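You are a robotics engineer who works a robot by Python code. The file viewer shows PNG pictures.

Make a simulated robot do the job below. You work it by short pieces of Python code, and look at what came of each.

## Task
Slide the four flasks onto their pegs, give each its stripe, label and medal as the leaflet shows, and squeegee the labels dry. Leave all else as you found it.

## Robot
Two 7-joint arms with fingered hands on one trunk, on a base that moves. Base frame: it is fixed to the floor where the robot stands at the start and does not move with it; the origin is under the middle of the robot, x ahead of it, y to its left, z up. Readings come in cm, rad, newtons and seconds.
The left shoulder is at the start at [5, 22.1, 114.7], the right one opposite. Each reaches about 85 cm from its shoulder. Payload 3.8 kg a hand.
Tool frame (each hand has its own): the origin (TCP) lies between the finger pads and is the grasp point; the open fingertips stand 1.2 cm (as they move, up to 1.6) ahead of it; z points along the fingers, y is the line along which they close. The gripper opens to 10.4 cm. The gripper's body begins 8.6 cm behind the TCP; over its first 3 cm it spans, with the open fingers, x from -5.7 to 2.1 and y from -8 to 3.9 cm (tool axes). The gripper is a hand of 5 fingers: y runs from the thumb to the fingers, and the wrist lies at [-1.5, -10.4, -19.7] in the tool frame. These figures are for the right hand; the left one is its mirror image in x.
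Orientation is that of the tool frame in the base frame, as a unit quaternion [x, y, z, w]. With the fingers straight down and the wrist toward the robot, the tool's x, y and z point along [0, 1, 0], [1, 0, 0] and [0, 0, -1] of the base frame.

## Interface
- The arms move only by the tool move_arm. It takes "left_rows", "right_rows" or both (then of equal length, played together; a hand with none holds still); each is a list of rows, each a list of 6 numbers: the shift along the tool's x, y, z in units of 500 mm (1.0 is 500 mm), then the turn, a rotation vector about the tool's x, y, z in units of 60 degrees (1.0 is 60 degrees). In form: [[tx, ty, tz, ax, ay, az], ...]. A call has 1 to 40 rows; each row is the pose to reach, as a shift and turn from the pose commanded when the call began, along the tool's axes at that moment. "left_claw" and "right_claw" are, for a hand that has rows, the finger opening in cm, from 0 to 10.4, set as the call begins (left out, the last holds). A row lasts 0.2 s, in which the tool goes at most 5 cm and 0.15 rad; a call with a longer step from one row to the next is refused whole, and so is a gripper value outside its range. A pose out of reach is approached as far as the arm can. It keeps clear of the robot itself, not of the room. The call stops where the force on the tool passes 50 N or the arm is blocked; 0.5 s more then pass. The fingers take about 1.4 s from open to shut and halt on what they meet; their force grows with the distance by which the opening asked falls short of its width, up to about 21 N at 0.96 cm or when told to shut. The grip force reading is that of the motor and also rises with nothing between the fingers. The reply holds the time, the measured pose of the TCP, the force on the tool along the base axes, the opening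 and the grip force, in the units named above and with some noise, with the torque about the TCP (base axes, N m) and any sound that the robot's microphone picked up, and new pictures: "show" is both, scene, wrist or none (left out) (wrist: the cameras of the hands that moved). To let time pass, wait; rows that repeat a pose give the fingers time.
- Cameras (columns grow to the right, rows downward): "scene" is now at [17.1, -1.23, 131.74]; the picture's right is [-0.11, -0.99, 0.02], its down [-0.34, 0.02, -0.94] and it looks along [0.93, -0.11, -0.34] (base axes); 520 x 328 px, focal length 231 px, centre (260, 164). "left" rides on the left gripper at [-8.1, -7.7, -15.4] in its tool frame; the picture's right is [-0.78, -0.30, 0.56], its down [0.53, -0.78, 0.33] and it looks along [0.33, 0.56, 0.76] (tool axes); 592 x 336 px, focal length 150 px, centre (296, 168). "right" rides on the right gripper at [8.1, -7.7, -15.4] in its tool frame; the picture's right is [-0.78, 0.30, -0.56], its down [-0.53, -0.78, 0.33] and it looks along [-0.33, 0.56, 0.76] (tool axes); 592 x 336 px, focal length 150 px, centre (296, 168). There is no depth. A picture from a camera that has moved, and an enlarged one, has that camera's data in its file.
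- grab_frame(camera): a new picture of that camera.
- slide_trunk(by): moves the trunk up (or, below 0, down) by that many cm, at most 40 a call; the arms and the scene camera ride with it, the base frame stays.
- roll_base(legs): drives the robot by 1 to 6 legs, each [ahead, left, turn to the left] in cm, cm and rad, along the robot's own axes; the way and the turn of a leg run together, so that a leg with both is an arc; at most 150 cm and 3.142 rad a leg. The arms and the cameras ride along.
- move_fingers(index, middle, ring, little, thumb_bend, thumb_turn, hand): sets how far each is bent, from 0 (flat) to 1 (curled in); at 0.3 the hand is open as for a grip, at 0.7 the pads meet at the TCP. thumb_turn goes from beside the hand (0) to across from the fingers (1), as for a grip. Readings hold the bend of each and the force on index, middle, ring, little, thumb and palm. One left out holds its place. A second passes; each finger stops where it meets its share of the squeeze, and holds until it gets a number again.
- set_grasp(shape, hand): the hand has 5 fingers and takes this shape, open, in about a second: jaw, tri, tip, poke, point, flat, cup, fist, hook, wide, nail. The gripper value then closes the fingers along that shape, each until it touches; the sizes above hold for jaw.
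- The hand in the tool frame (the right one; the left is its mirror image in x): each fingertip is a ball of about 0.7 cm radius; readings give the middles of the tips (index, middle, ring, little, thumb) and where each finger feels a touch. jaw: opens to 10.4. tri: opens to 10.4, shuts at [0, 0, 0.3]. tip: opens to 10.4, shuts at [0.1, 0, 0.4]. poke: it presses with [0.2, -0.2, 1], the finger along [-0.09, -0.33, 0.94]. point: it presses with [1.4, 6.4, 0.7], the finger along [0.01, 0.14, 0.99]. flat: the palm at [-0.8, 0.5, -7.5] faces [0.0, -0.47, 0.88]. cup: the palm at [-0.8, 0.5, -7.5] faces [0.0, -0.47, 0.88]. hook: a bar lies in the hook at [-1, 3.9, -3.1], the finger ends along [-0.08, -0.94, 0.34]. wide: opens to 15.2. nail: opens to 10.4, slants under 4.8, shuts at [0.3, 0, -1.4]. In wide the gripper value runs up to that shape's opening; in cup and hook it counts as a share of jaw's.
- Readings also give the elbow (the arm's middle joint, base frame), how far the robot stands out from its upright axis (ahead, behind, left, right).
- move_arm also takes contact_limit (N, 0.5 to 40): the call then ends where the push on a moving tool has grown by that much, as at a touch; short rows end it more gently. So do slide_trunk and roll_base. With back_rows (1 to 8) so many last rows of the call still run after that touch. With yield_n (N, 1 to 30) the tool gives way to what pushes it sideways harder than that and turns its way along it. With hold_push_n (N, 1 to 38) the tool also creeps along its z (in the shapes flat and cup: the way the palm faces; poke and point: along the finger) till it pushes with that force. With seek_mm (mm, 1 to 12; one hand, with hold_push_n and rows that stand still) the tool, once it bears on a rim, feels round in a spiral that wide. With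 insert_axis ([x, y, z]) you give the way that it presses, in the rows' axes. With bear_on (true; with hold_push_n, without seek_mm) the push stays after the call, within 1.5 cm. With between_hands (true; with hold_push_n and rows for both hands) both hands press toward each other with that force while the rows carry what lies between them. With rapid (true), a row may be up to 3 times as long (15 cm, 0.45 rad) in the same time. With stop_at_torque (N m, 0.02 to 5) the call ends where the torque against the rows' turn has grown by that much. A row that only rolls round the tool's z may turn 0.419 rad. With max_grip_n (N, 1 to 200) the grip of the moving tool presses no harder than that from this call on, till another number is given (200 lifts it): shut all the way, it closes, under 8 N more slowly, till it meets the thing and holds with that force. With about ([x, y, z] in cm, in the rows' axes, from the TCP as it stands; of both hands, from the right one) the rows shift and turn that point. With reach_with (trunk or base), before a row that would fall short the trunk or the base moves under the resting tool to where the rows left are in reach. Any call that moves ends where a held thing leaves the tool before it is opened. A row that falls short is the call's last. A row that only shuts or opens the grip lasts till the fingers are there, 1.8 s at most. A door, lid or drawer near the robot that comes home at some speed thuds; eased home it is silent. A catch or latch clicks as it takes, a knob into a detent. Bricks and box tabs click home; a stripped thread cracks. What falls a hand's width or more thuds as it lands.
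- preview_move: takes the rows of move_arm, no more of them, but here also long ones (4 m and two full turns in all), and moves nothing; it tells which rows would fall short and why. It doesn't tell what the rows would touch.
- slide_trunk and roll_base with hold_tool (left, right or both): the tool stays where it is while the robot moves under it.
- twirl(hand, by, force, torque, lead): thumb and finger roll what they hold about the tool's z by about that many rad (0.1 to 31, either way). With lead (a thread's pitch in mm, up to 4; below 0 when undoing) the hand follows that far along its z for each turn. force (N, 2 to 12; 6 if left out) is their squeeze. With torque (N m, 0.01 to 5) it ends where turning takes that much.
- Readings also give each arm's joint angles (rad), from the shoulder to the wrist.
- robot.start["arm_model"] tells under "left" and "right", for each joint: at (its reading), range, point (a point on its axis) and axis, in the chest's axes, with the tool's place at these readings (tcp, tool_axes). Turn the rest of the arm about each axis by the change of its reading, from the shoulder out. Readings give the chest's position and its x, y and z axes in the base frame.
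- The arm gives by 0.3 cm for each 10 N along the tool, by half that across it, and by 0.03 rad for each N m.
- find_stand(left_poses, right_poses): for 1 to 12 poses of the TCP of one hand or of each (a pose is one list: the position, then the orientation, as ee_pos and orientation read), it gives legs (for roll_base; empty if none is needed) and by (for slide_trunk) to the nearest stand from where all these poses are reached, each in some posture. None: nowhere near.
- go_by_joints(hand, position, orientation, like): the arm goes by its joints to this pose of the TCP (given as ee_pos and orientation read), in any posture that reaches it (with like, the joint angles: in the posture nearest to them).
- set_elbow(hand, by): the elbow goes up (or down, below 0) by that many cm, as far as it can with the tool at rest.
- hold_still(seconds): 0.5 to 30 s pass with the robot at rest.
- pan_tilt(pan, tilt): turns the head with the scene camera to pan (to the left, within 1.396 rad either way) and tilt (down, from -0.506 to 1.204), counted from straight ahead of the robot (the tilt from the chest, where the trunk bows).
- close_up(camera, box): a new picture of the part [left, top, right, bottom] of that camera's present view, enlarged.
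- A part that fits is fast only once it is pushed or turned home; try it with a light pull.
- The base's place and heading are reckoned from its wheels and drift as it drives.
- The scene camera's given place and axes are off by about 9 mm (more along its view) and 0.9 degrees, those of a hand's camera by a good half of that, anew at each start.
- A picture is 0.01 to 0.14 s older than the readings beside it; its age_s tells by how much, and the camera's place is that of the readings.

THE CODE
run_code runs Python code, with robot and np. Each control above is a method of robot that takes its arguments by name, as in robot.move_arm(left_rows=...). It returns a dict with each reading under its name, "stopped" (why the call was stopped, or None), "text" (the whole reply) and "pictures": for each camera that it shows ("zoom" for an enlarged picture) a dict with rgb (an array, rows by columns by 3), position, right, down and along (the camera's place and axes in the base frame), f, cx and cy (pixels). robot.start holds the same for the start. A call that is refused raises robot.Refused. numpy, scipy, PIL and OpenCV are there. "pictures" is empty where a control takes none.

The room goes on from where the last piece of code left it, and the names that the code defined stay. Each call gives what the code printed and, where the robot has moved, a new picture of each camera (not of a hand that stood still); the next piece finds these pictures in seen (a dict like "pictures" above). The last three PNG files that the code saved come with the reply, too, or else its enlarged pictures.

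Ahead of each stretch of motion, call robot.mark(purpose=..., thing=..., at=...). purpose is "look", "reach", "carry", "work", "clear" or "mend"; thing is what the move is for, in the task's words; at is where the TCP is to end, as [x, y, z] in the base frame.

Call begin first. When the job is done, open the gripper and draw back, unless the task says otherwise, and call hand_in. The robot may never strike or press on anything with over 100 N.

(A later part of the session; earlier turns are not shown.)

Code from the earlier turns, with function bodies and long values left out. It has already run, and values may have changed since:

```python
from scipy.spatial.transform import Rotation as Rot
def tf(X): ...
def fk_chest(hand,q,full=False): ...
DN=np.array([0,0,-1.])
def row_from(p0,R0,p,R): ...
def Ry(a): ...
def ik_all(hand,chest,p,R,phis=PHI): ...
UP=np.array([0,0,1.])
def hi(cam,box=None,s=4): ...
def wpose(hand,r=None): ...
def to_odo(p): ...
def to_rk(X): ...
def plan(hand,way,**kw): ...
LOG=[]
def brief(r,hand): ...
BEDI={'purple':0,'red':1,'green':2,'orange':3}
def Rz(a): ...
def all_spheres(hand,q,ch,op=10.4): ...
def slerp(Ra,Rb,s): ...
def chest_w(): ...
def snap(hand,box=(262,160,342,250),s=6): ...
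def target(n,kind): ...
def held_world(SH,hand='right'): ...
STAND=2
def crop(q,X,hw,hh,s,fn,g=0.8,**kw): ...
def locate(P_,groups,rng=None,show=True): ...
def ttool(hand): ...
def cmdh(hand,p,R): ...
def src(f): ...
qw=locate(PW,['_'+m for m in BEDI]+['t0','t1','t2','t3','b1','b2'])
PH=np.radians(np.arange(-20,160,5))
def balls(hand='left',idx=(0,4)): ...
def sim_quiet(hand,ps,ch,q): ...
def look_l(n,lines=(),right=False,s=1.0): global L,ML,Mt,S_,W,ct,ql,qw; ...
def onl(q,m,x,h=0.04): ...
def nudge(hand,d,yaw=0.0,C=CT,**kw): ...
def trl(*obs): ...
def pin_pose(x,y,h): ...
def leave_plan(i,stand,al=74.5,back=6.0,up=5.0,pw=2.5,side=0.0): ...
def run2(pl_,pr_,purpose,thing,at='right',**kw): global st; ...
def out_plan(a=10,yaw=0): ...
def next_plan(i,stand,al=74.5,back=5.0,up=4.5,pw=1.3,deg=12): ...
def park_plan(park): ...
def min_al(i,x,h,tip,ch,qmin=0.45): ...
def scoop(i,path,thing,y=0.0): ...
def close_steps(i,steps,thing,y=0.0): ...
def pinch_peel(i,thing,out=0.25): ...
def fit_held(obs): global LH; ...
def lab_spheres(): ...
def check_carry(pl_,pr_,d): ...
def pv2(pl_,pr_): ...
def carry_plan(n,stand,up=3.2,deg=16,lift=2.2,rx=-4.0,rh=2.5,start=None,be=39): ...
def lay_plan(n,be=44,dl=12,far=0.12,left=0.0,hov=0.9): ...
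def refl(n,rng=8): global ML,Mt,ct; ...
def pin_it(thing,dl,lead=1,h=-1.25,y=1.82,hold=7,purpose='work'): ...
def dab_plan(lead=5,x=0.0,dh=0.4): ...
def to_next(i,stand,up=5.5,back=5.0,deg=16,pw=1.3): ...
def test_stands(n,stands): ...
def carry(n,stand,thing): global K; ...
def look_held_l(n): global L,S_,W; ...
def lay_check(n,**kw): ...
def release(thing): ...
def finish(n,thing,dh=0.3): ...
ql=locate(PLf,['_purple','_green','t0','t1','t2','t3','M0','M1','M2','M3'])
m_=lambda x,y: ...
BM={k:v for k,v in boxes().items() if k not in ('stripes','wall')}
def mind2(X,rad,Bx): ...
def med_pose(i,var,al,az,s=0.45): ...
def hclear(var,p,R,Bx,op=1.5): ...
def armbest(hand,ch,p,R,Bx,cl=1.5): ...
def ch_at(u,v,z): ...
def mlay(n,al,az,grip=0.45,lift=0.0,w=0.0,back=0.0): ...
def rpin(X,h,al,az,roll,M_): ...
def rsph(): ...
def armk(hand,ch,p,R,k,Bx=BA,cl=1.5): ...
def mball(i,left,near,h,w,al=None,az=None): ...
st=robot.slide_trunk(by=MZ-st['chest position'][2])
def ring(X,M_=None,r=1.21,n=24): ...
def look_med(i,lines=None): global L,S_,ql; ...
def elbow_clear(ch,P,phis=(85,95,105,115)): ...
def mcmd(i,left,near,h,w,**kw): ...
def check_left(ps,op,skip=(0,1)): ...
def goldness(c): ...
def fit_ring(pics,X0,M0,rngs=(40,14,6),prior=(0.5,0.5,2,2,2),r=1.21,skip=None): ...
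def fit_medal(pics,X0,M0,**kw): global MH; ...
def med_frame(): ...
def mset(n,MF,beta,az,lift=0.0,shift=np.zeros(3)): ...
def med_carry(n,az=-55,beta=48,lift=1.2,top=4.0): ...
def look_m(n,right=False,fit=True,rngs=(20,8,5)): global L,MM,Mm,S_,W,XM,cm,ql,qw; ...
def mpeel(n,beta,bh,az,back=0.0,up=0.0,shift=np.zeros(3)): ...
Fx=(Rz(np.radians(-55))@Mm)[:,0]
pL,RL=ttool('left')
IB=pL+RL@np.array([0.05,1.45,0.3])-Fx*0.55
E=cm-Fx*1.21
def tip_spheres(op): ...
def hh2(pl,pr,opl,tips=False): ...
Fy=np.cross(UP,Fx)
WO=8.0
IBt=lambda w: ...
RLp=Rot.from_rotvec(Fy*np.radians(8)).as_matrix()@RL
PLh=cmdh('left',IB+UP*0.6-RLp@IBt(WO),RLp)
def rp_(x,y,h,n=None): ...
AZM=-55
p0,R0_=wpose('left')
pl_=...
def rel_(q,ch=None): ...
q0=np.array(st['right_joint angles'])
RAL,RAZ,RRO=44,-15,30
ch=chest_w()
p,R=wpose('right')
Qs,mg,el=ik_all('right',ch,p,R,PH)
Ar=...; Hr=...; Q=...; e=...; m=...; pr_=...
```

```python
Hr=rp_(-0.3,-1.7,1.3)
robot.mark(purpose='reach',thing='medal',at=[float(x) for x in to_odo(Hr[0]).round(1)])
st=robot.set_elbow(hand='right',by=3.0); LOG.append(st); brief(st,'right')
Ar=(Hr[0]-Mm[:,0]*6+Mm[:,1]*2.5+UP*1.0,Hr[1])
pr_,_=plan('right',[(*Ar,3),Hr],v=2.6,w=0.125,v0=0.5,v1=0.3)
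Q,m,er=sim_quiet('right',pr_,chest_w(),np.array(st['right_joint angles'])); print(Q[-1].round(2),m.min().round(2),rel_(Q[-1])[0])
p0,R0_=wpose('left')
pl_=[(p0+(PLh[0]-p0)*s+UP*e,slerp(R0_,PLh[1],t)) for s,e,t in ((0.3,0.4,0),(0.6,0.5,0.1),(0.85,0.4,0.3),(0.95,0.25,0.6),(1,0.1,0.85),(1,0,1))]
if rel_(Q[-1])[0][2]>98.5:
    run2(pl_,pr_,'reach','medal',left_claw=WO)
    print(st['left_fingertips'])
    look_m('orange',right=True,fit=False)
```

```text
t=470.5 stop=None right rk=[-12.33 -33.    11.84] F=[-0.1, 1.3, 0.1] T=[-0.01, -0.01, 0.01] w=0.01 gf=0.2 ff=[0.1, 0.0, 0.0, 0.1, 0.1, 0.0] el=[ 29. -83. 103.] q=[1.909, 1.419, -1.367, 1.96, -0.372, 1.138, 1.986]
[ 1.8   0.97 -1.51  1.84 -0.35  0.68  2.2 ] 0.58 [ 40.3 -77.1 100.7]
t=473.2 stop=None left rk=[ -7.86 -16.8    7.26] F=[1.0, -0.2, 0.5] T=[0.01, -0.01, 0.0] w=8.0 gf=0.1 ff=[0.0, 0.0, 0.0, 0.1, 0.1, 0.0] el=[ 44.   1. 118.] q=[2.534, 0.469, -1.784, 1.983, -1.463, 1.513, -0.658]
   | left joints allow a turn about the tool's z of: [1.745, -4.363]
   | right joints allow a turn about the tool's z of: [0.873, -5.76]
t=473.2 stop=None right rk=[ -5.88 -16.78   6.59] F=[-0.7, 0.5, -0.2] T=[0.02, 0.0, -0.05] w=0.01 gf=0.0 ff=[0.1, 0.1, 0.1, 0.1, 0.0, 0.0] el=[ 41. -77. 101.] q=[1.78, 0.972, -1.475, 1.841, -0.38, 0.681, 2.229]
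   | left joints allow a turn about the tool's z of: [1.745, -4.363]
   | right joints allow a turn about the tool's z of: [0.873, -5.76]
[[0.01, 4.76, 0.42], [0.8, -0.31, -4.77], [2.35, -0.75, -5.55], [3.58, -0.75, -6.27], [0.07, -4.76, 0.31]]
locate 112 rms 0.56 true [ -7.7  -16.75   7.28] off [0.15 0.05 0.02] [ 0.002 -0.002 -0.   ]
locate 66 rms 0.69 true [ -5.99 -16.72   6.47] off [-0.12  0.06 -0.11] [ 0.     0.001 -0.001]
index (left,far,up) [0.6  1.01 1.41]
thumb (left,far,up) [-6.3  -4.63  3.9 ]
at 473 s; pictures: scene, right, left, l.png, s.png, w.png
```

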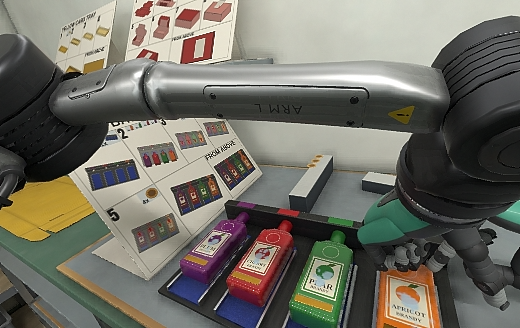

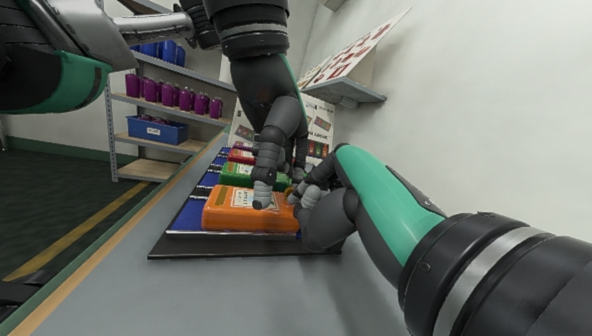

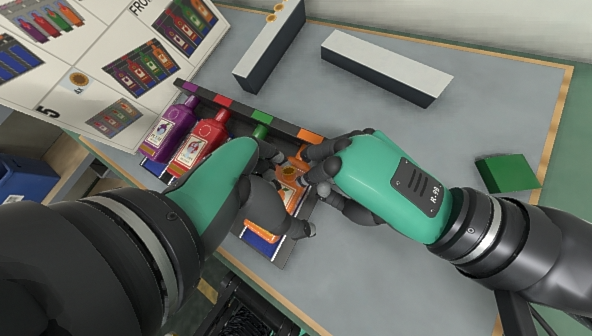

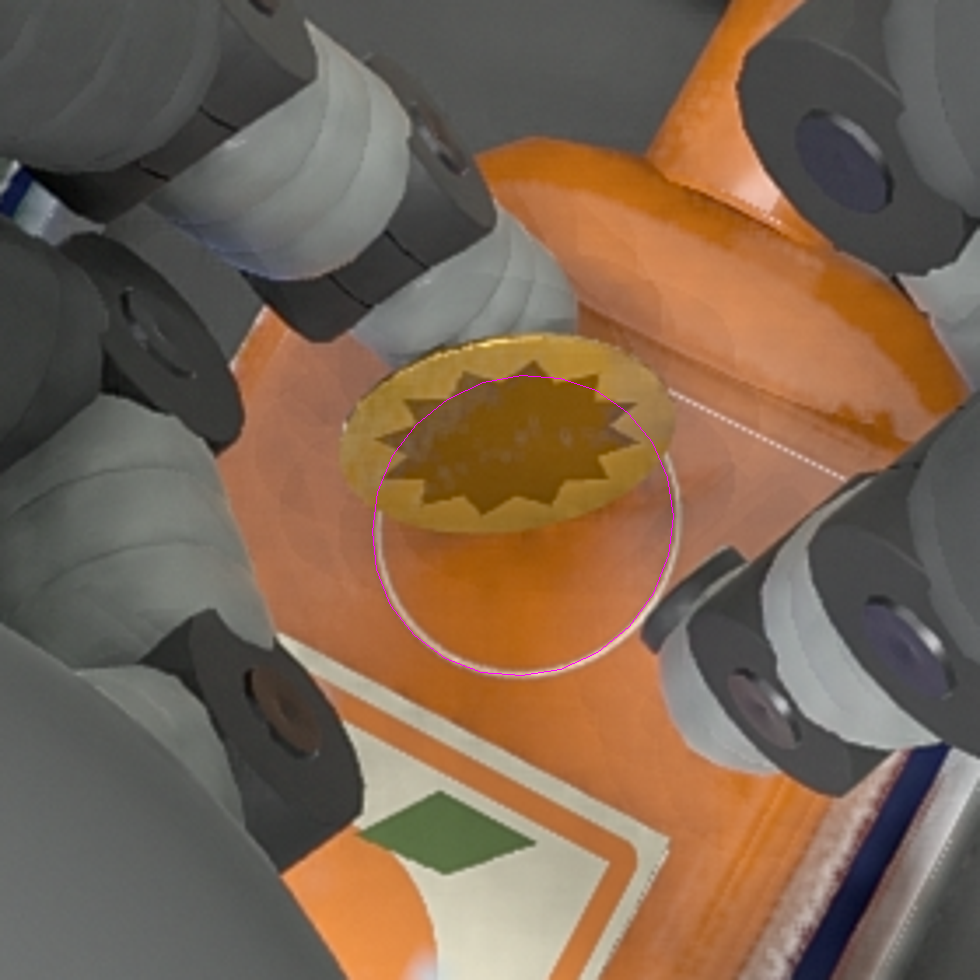

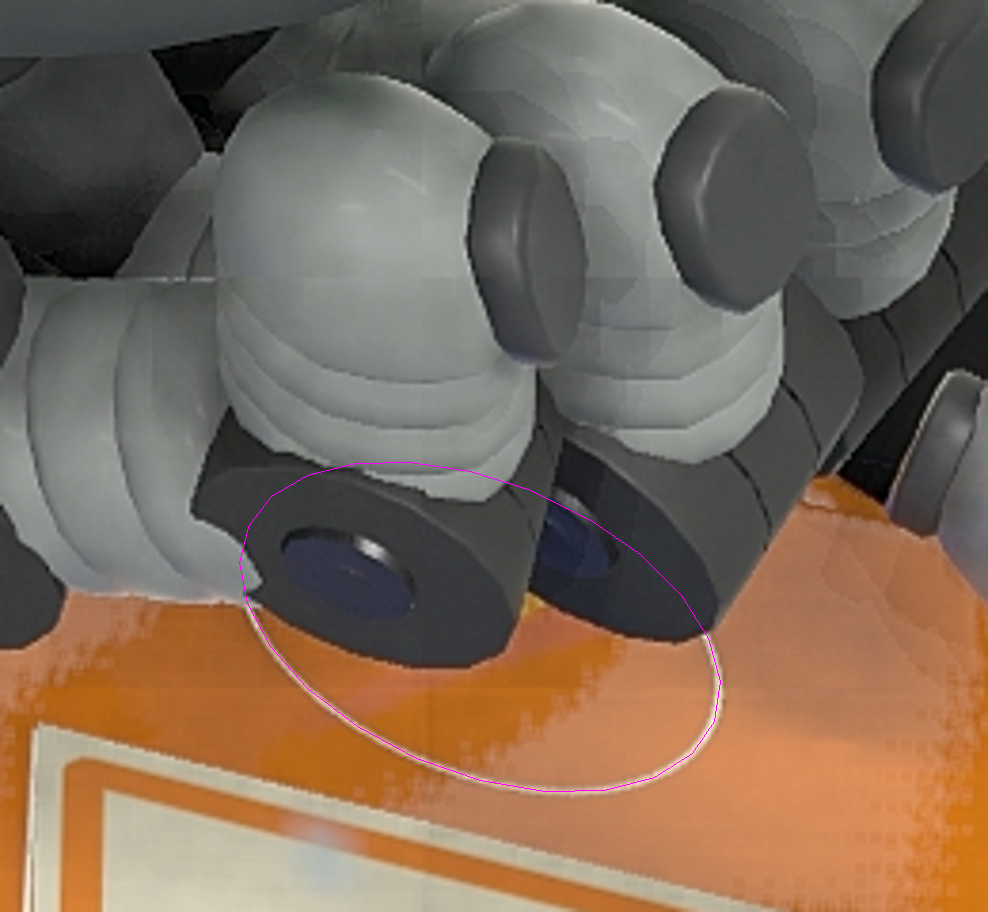

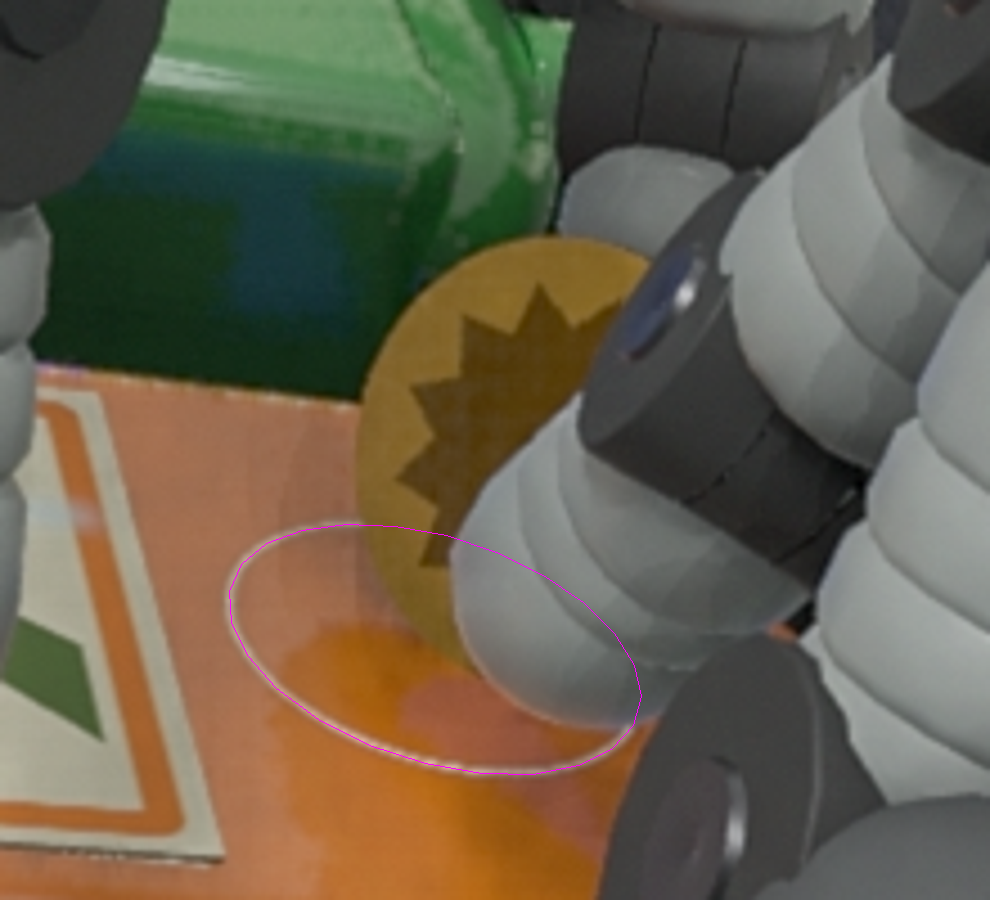

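```python
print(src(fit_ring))
F_=Rz(np.radians(AZM))@Mm
M0=F_@Ry(np.radians(62)); X0=cm+Fx*0.15+UP*1.1
XM,MM=fit_medal([ql,qw],X0,M0,rngs=(60,30,14,8,5))
def med_rep():
    dn=DN-MM[:,2]*(DN@MM[:,2]); dn/=max(np.linalg.norm(dn),1e-6); E_=XM+dn*1.21; hz=dn*[1,1,0]; hz/=np.linalg.norm(hz)
    print('low rim (left,far,up)',(((E_-cm)@Mm)*[1,1,-1]).round(2),'slope az',np.degrees(np.arctan2(*((-hz@Mm)[1::-1]))).round(1),'-> flat centre',(((E_-hz*1.21-cm)@Mm)*[1,1,-1]).round(2)[:2]); return E_
E_=med_rep()
LN=[ring(cm,Mm,1.14),ring(XM,MM)]
L=crop(ql,cm+UP*1.0,140,140,3.5,'l.png',lines=LN,balls=balls()); W=crop(qw,cm+UP*1.2,110,100,4.5,'w.png',lines=LN,balls=balls())
```

```text
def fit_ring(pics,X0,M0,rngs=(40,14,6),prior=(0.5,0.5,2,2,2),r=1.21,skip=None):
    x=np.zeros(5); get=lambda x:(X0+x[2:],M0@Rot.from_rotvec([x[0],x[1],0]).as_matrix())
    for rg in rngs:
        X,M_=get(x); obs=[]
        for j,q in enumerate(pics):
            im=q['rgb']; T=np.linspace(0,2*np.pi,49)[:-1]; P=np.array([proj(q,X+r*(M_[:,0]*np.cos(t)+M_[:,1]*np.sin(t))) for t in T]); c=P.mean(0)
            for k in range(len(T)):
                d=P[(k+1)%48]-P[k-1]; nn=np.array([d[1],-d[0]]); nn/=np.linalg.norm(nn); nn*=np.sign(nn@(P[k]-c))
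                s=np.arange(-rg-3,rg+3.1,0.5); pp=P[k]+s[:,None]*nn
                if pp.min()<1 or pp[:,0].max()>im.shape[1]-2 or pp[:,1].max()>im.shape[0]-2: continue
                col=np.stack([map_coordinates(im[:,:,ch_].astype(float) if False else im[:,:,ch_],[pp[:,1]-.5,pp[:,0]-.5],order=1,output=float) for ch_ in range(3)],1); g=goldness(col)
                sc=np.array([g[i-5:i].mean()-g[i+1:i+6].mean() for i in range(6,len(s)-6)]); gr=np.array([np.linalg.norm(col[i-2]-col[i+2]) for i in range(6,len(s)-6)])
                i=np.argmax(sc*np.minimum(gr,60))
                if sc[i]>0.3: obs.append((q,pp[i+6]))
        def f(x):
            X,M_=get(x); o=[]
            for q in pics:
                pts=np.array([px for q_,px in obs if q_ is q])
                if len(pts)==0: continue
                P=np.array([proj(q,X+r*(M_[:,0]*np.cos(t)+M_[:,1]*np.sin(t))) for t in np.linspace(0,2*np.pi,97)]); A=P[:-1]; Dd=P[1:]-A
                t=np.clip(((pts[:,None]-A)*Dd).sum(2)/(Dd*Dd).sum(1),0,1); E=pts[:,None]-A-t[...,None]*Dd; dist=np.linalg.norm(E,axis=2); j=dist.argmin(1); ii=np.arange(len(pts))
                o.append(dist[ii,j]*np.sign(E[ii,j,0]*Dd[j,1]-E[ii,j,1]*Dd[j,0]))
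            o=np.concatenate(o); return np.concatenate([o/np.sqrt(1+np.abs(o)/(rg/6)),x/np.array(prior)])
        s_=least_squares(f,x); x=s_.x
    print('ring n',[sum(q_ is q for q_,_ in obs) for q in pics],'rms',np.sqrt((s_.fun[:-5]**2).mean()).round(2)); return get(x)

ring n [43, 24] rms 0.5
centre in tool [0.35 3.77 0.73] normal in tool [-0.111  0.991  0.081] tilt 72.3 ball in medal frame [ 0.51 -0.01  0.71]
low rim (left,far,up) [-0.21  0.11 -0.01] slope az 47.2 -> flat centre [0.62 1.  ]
at 473 s; pictures: l.png, w.png
```

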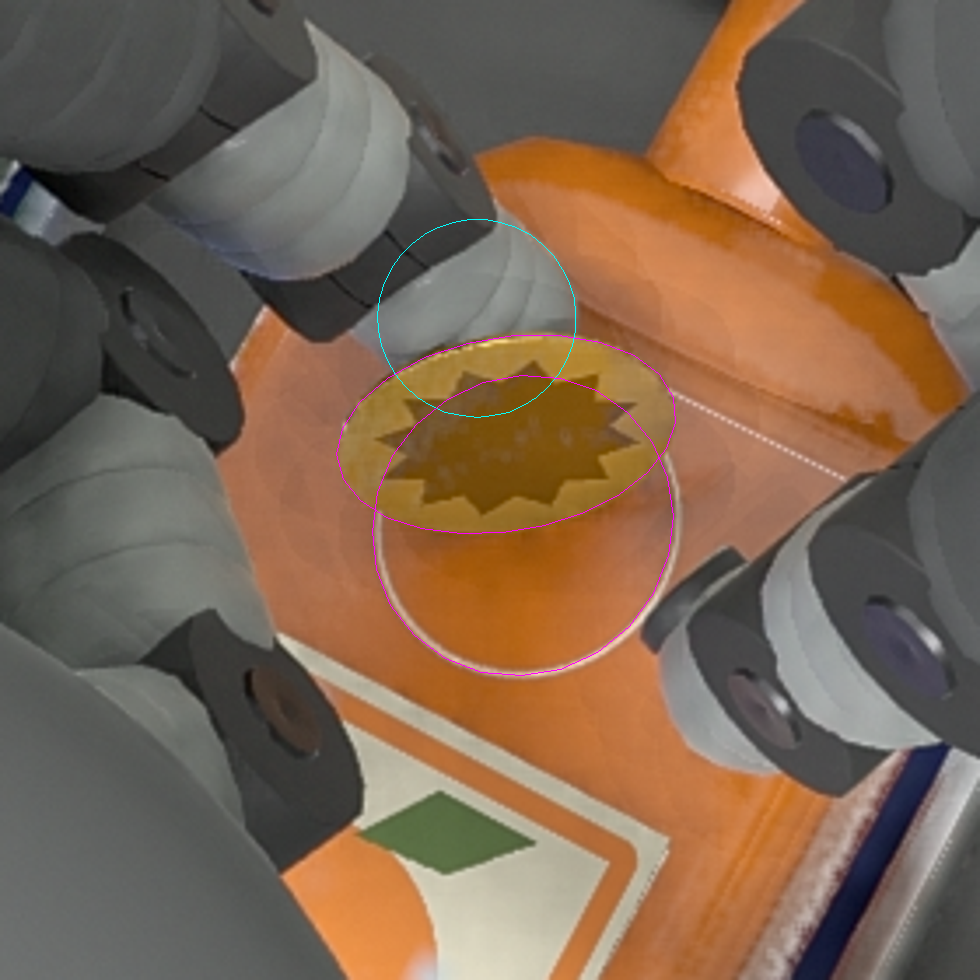

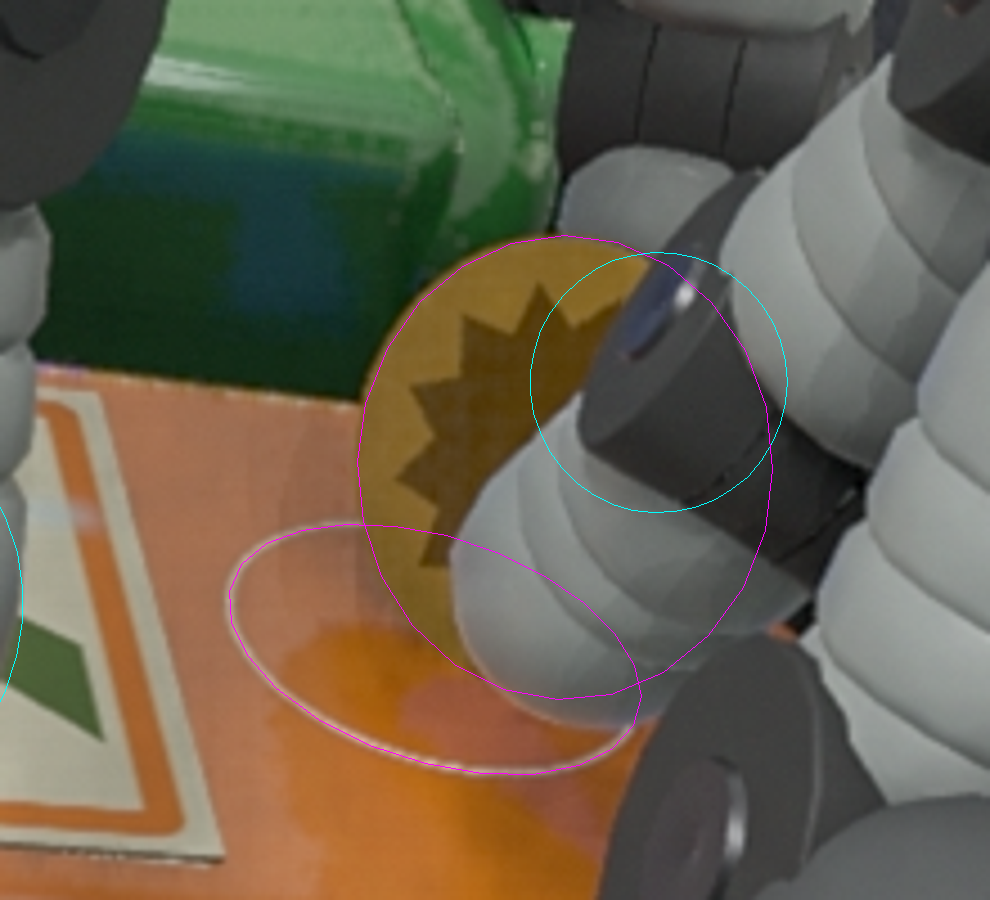

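```python
AZM=-48; Fx=(Rz(np.radians(AZM))@Mm)[:,0]; Fy=np.cross(UP,Fx)
I0=balls()[0][0]; p,R=wpose('left'); E0=E_.copy(); E0[2]=cm[2]; E1=cm-Fx*1.21
print('now x,h',((I0-E0)@Fx).round(2),(I0-E0)[2].round(2))
pts=[E0+Fx*x+UP*h for x,h in ((1.4,1.35),(1.62,1.25),(1.85,1.08),(2.0,0.97))]+[E0+(E1-E0)*s+Fx*2.0+UP*0.95 for s in (0.15,0.4,0.65,0.88,1,1)]
ps=[(p+X-I0,R) for X in pts]
robot.mark(purpose='mend',thing='medal',at=[float(x) for x in to_odo(ps[-1][0]).round(1)])
st=robot.move_arm(left_rows=[[float(x) for x in row_from(p,R,a,b)] for a,b in ps]); LOG.append(st); brief(st,'left')
def look_m2(n,beta=None,X0=None,rngs=(50,25,12,7,5)):
    global ql,qw,L,W,Mm,cm,XM,MM,E_
    G=['_'+m for m in BEDI]+['t0','t1','t2','t3']
    ql=locate(dict(hi('left',[150,40,480,320],6),stand=STAND),G); Mm,cm=target(n,'m')
    qw=locate(snap('right',(120,60,400,290),6),G+['b1','b2'])
    LN=[ring(cm,Mm,1.14)]
    if beta is None: M0,X0=held_world(MH,'left')
    else:
        M0=Rz(np.radians(AZM))@Mm@Ry(np.radians(beta))
        if X0 is None: X0=cm-(Rz(np.radians(AZM))@Mm)[:,0]*1.21+M0[:,0]*1.21
    try:
        XM,MM=fit_medal([ql,qw],X0,M0,rngs=rngs); LN.append(ring(XM,MM)); E_=med_rep(); print('centre',(((XM-cm)@Mm)*[1,1,-1]).round(2))
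    except Exception as e: print('fit failed',e)
    print('index',(((balls()[0][0]-cm)@Mm)*[1,1,-1]).round(2),'right tip',(((rtip()-cm)@Mm)*[1,1,-1]).round(2))
    L=crop(ql,cm+UP*0.7,140,140,3.5,'l.png',lines=LN); W=crop(qw,cm+UP*1.0,120,100,4.2,'w.png',lines=LN)
def rtip(): p,R=ttool('right'); return p+R@np.array(st['right_fingertips'][0])
look_m2('orange',42)
```

```text
now x,h 1.2 1.41
t=475.4 stop=None left rk=[ -8.23 -16.91   6.78] F=[-0.2, 0.3, 0.9] T=[-0.01, -0.06, -0.02] w=8.0 gf=0.0 ff=[0.0, 0.0, 0.1, 0.1, 0.1, 0.0] el=[ 44.   0. 118.] q=[2.529, 0.469, -1.784, 1.997, -1.468, 1.511, -0.641]
   | left joints allow a turn about the tool's z of: [1.745, -4.363]
locate 106 rms 0.51 true [ -8.09 -16.86   6.91] off [0.14 0.06 0.13] [ 0.001 -0.002 -0.001]
locate 60 rms 0.74 true [ -5.99 -16.75   6.49] off [-0.12  0.03 -0.09] [-0.001  0.001 -0.002]
ring n [43, 24] rms 0.42
centre in tool [0.01 3.77 0.38] normal in tool [-0.074  0.996 -0.051] tilt 78.5 ball in medal frame [-0.01 -0.1   0.71]
low rim (left,far,up) [-0.27  0.06 -0.  ] slope az 42.4 -> flat centre [0.62 0.88]
centre [-0.1   0.23  1.18]
index [0.49 0.62 1.04] right tip [-2.36 -0.28  2.04]
at 475 s; pictures: scene, left, l.png, w.png
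```

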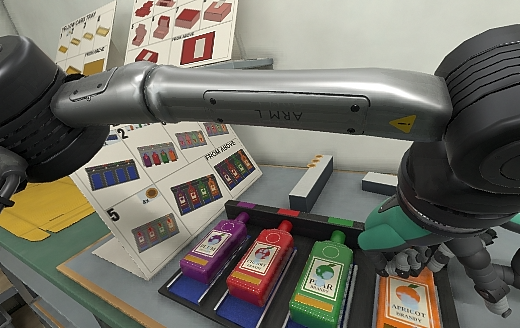

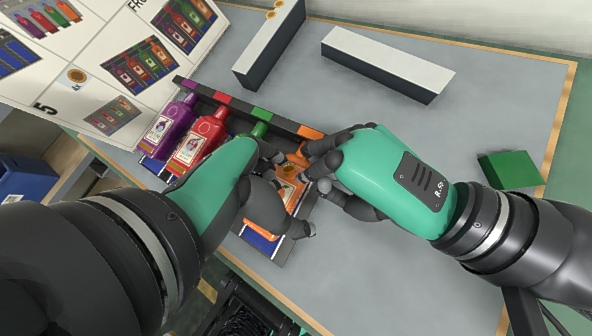

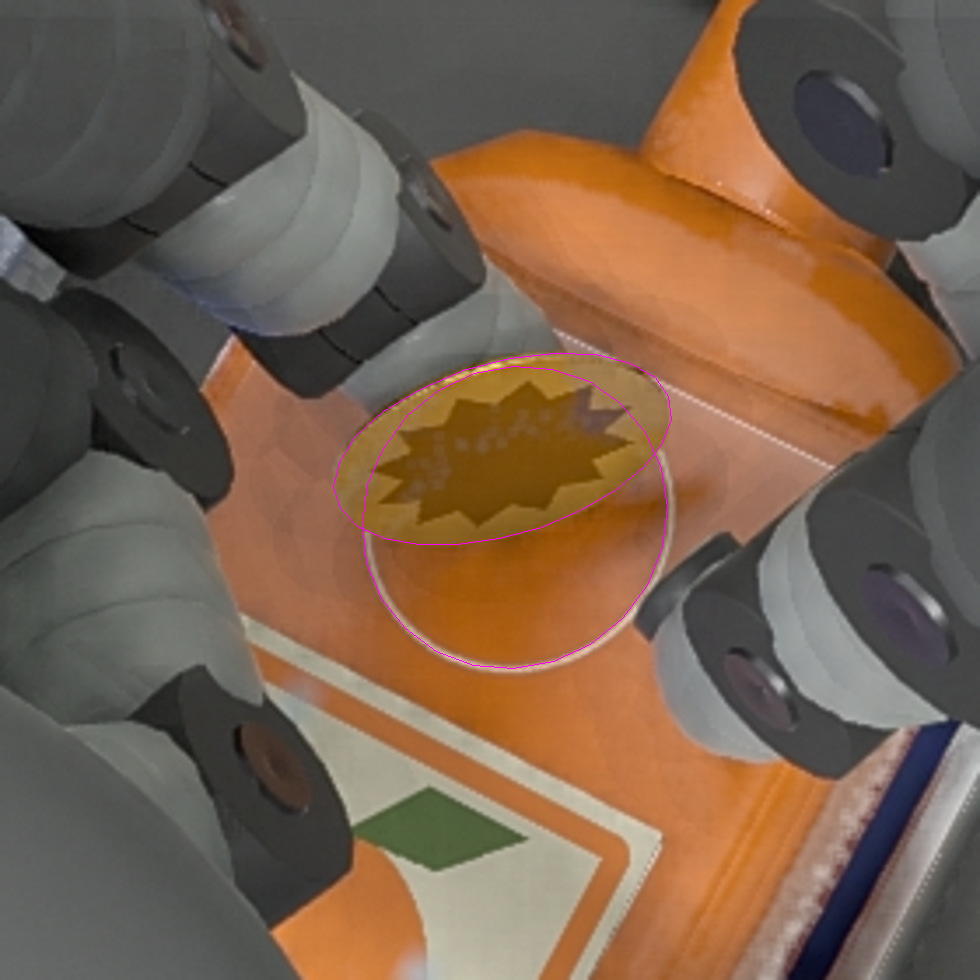

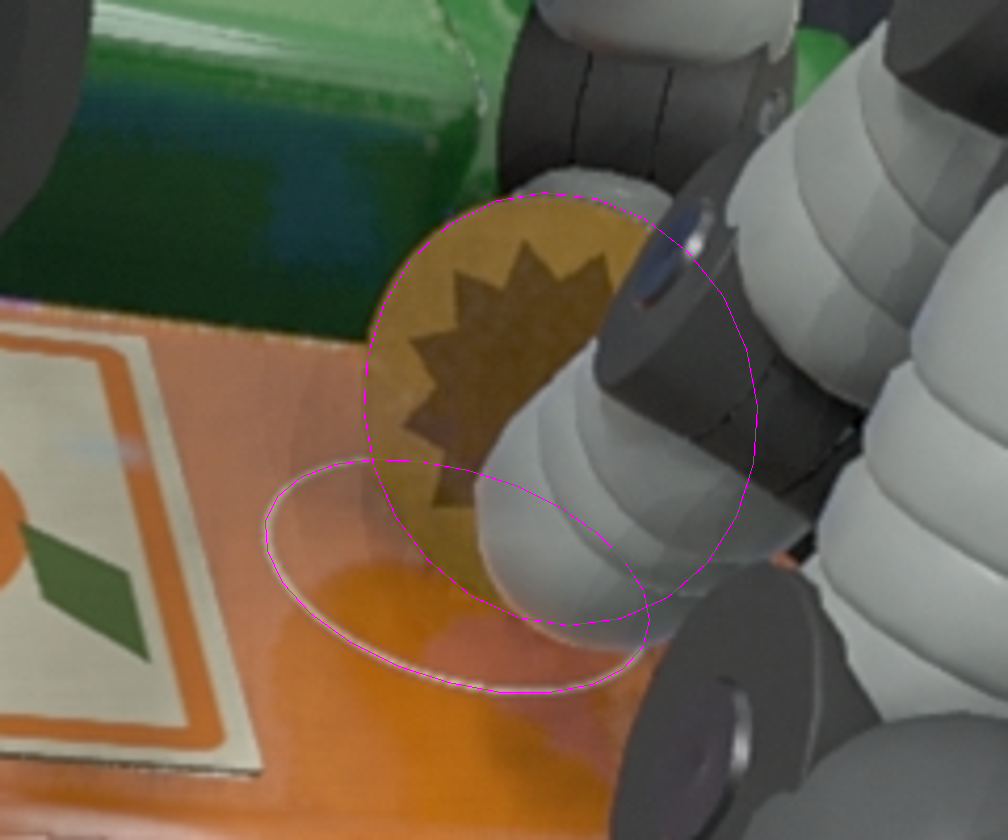

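```python
AZM=-50; Fx=(Rz(np.radians(AZM))@Mm)[:,0]; Fy=np.cross(UP,Fx)
I0=balls()[0][0]; p,R=wpose('left'); E0=E_.copy(); E0[2]=cm[2]
def lrows(pts,purpose,thing='medal',**kw):
    global st
    I0=balls()[0][0]; p,R=wpose('left'); ps=[(p+X-I0,R) for X in pts]
    robot.mark(purpose=purpose,thing=thing,at=[float(x) for x in to_odo(ps[-1][0]).round(1)])
    st=robot.move_arm(left_rows=[[float(x) for x in row_from(p,R,a,b)] for a,b in ps],**kw); LOG.append(st); brief(st,'left')
T1=E0+Fx*2.35+UP*0.97
lrows([I0+(T1-I0)*s for s in (0.15,0.35,0.55,0.75,0.9,1)],'mend')
look_m2('orange',42,X0=E0+(Fx*0.74+UP*0.67)*1.21)
I0=balls()[0][0]; print('x,y,h',((I0-E_)@Fx).round(2),((I0-E_)@Fy).round(2),(I0-cm)[2].round(2))
```

```text
t=477.1 stop=None left rk=[ -6.91 -16.07   6.94] F=[-0.1, -0.4, -0.3] T=[0.01, -0.01, -0.02] w=8.0 gf=0.0 ff=[0.1, 0.0, 0.0, 0.0, 0.1, 0.1] el=[ 44.   1. 118.] q=[2.519, 0.487, -1.792, 1.974, -1.484, 1.508, -0.681]
   | left joints allow a turn about the tool's z of: [1.745, -4.363]
locate 114 rms 0.54 true [ -6.81 -16.09   6.83] off [ 0.1  -0.02 -0.11] [ 0.002 -0.003  0.   ]
locate 59 rms 0.67 true [ -5.99 -16.76   6.49] off [-0.12  0.03 -0.11] [-0.     0.001 -0.001]
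ring n [48, 24] rms 0.47
centre in tool [0.59 3.04 0.85] normal in tool [0.1   0.757 0.645] tilt 34.7 ball in medal frame [1.47 0.02 0.7 ]
low rim (left,far,up) [-0.37 -0.12  0.01] slope az 50.9 -> flat centre [0.39 0.82]
centre [0.25 0.65 0.7 ]
index [1.27 1.9  0.96] right tip [-2.37 -0.28  2.04]
x,y,h 2.6 -0.04 0.96
at 478 s; pictures: scene, left, l.png, w.png
```

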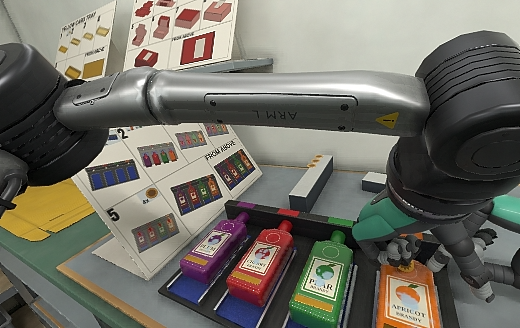

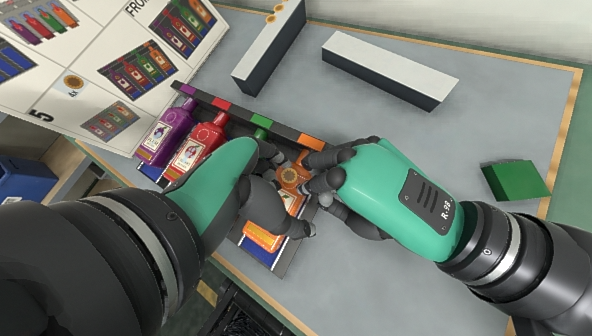

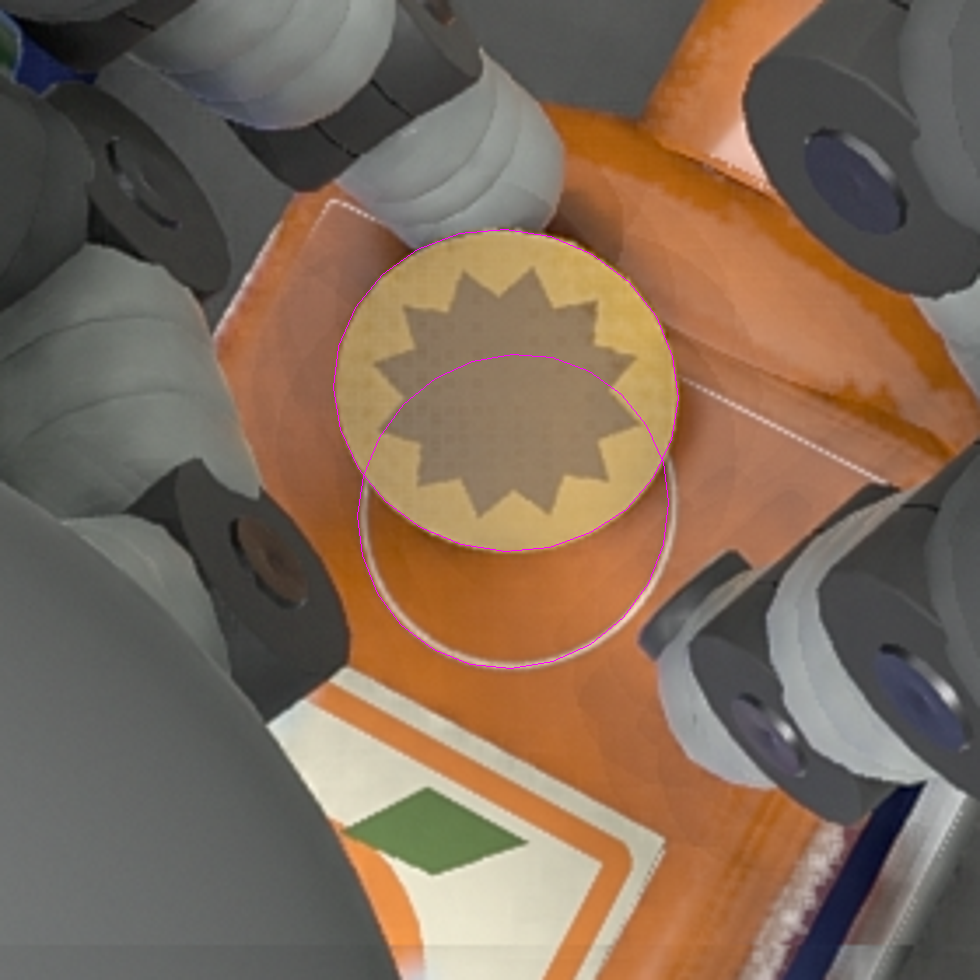

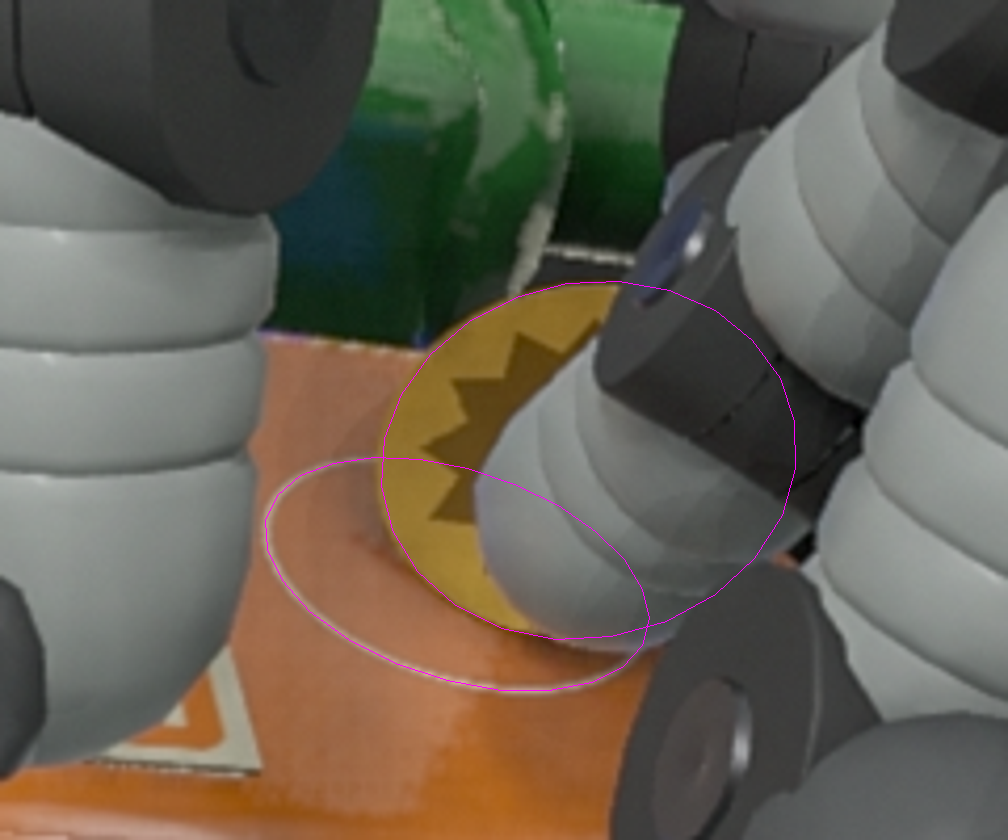

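```python
AZM=-51; Fx=(Rz(np.radians(AZM))@Mm)[:,0]; Fy=np.cross(UP,Fx)
I0=balls()[0][0]
lrows([I0+Fx*a+UP*b for a,b in ((0.1,-0.03),(0.12,-0.05),(0.05,-0.05),(-0.1,-0.05),(-0.28,-0.05),(-0.45,-0.05),(-0.55,-0.05))],'mend')
look_m2('orange',34,X0=XM-Fx*0.5)
I0=balls()[0][0]; print('x,y,h',((I0-E_)@Fx).round(2),((I0-E_)@Fy).round(2),(I0-cm)[2].round(2))
```

```text
t=479.1 stop=None left rk=[ -7.41 -16.44   6.79] F=[-0.2, -0.1, -0.2] T=[0.02, 0.05, 0.01] w=8.0 gf=0.1 ff=[0.0, 0.1, 0.0, 0.0, 0.0, 0.0] el=[ 44.   1. 118.] q=[2.519, 0.482, -1.789, 1.984, -1.484, 1.51, -0.663]
   | left joints allow a turn about the tool's z of: [1.745, -4.363]
locate 109 rms 0.53 true [ -7.24 -16.35   6.76] off [ 0.17  0.09 -0.03] [ 0.002 -0.001  0.   ]
locate 58 rms 0.69 true [ -5.99 -16.74   6.49] off [-0.12  0.04 -0.1 ] [ 0.     0.001 -0.001]
ring n [47, 18] rms 1.05
centre in tool [0.32 2.91 0.76] normal in tool [0.27  0.873 0.406] tilt 46.4 ball in medal frame [1.22 0.03 1.13]
low rim (left,far,up) [-0.95 -0.06 -0.05] slope az 29.3 -> flat centre [0.11 0.53]
centre [-0.22  0.34  0.83]
index [1.   1.46 0.89] right tip [-2.35 -0.28  2.04]
x,y,h 2.42 0.55 0.89
at 479 s; pictures: scene, left, l.png, w.png
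```

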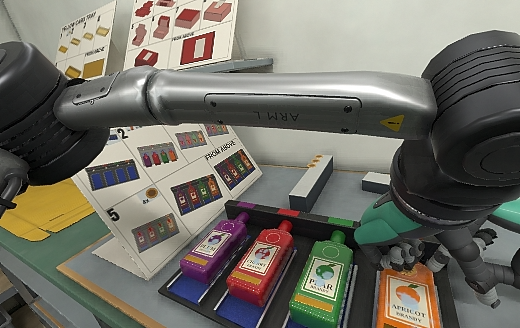

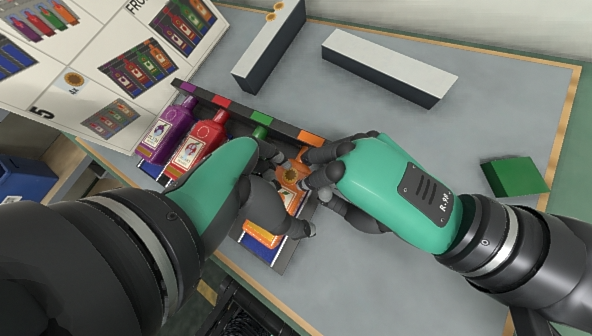

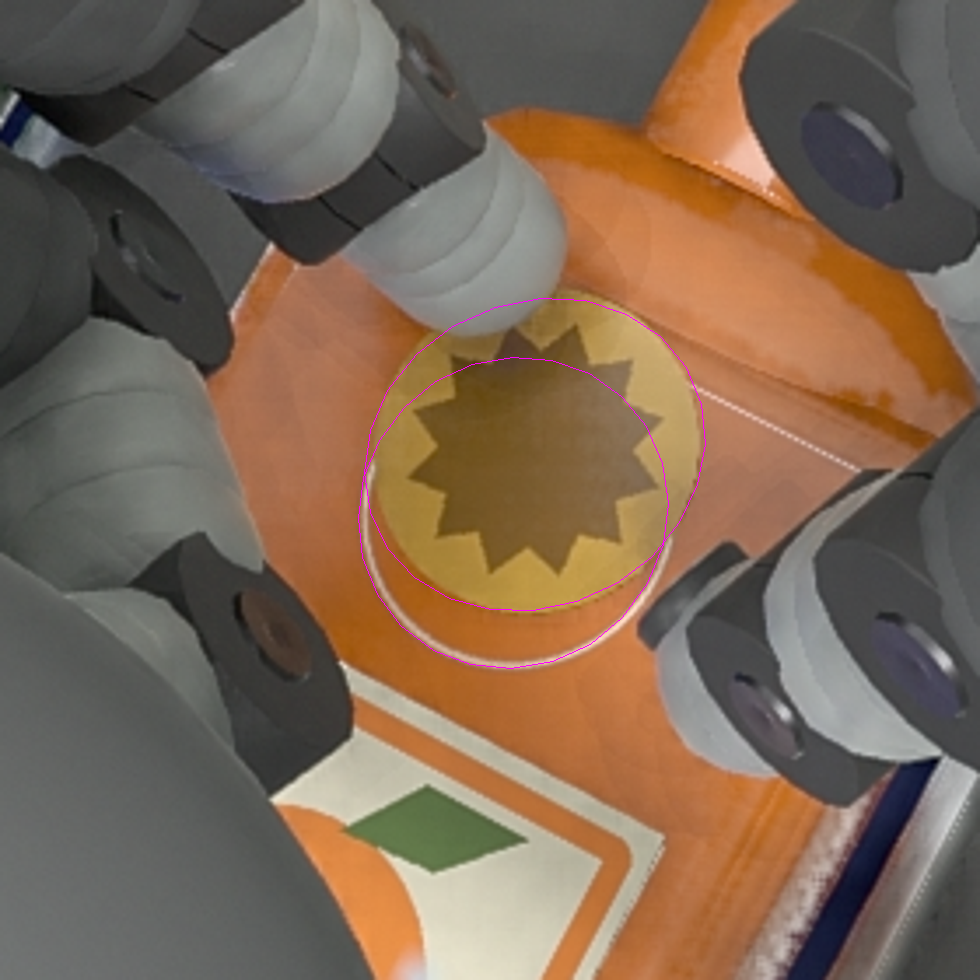

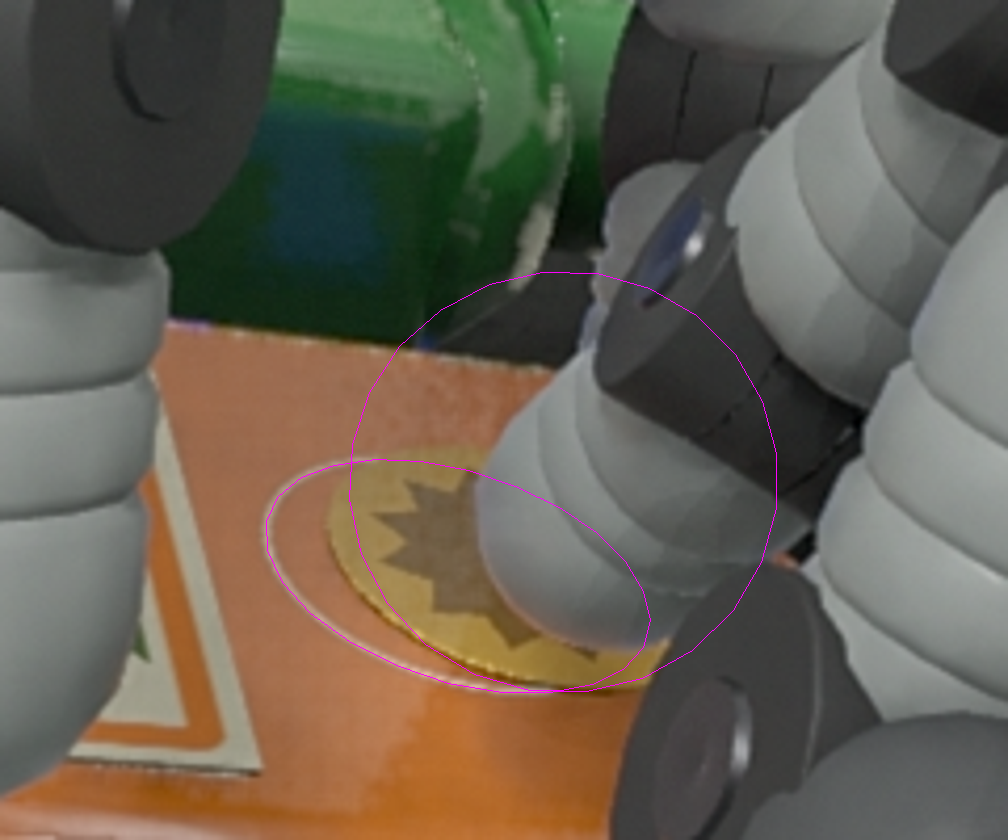

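```python
def fit_flat(pics,X0,rngs=(25,12,6,5)):
    X,M_=fit_ring(pics,X0,Mm,rngs=rngs,prior=(0.01,0.01,2,2,0.02)); print('flat medal (left,far,up)',(((X-cm)@Mm)*[1,1,-1]).round(2),'tilt',np.degrees(np.arccos(min(1,M_[:,2]@Mm[:,2]))).round(1)); return X,M_
XM,MM=fit_flat([ql,qw],cm+Mm[:,1]*0.43+UP*0.03)
LN=[ring(cm,Mm,1.14),ring(XM,MM)]
L=crop(ql,cm+UP*0.7,140,140,3.5,'l.png',lines=LN); W=crop(qw,cm+UP*1.0,120,100,4.2,'w.png',lines=LN)
```

```text
ring n [44, 26] rms 0.6
flat medal (left,far,up) [0.09 0.47 0.04] tilt 0.4
at 479 s; pictures: l.png, w.png
```

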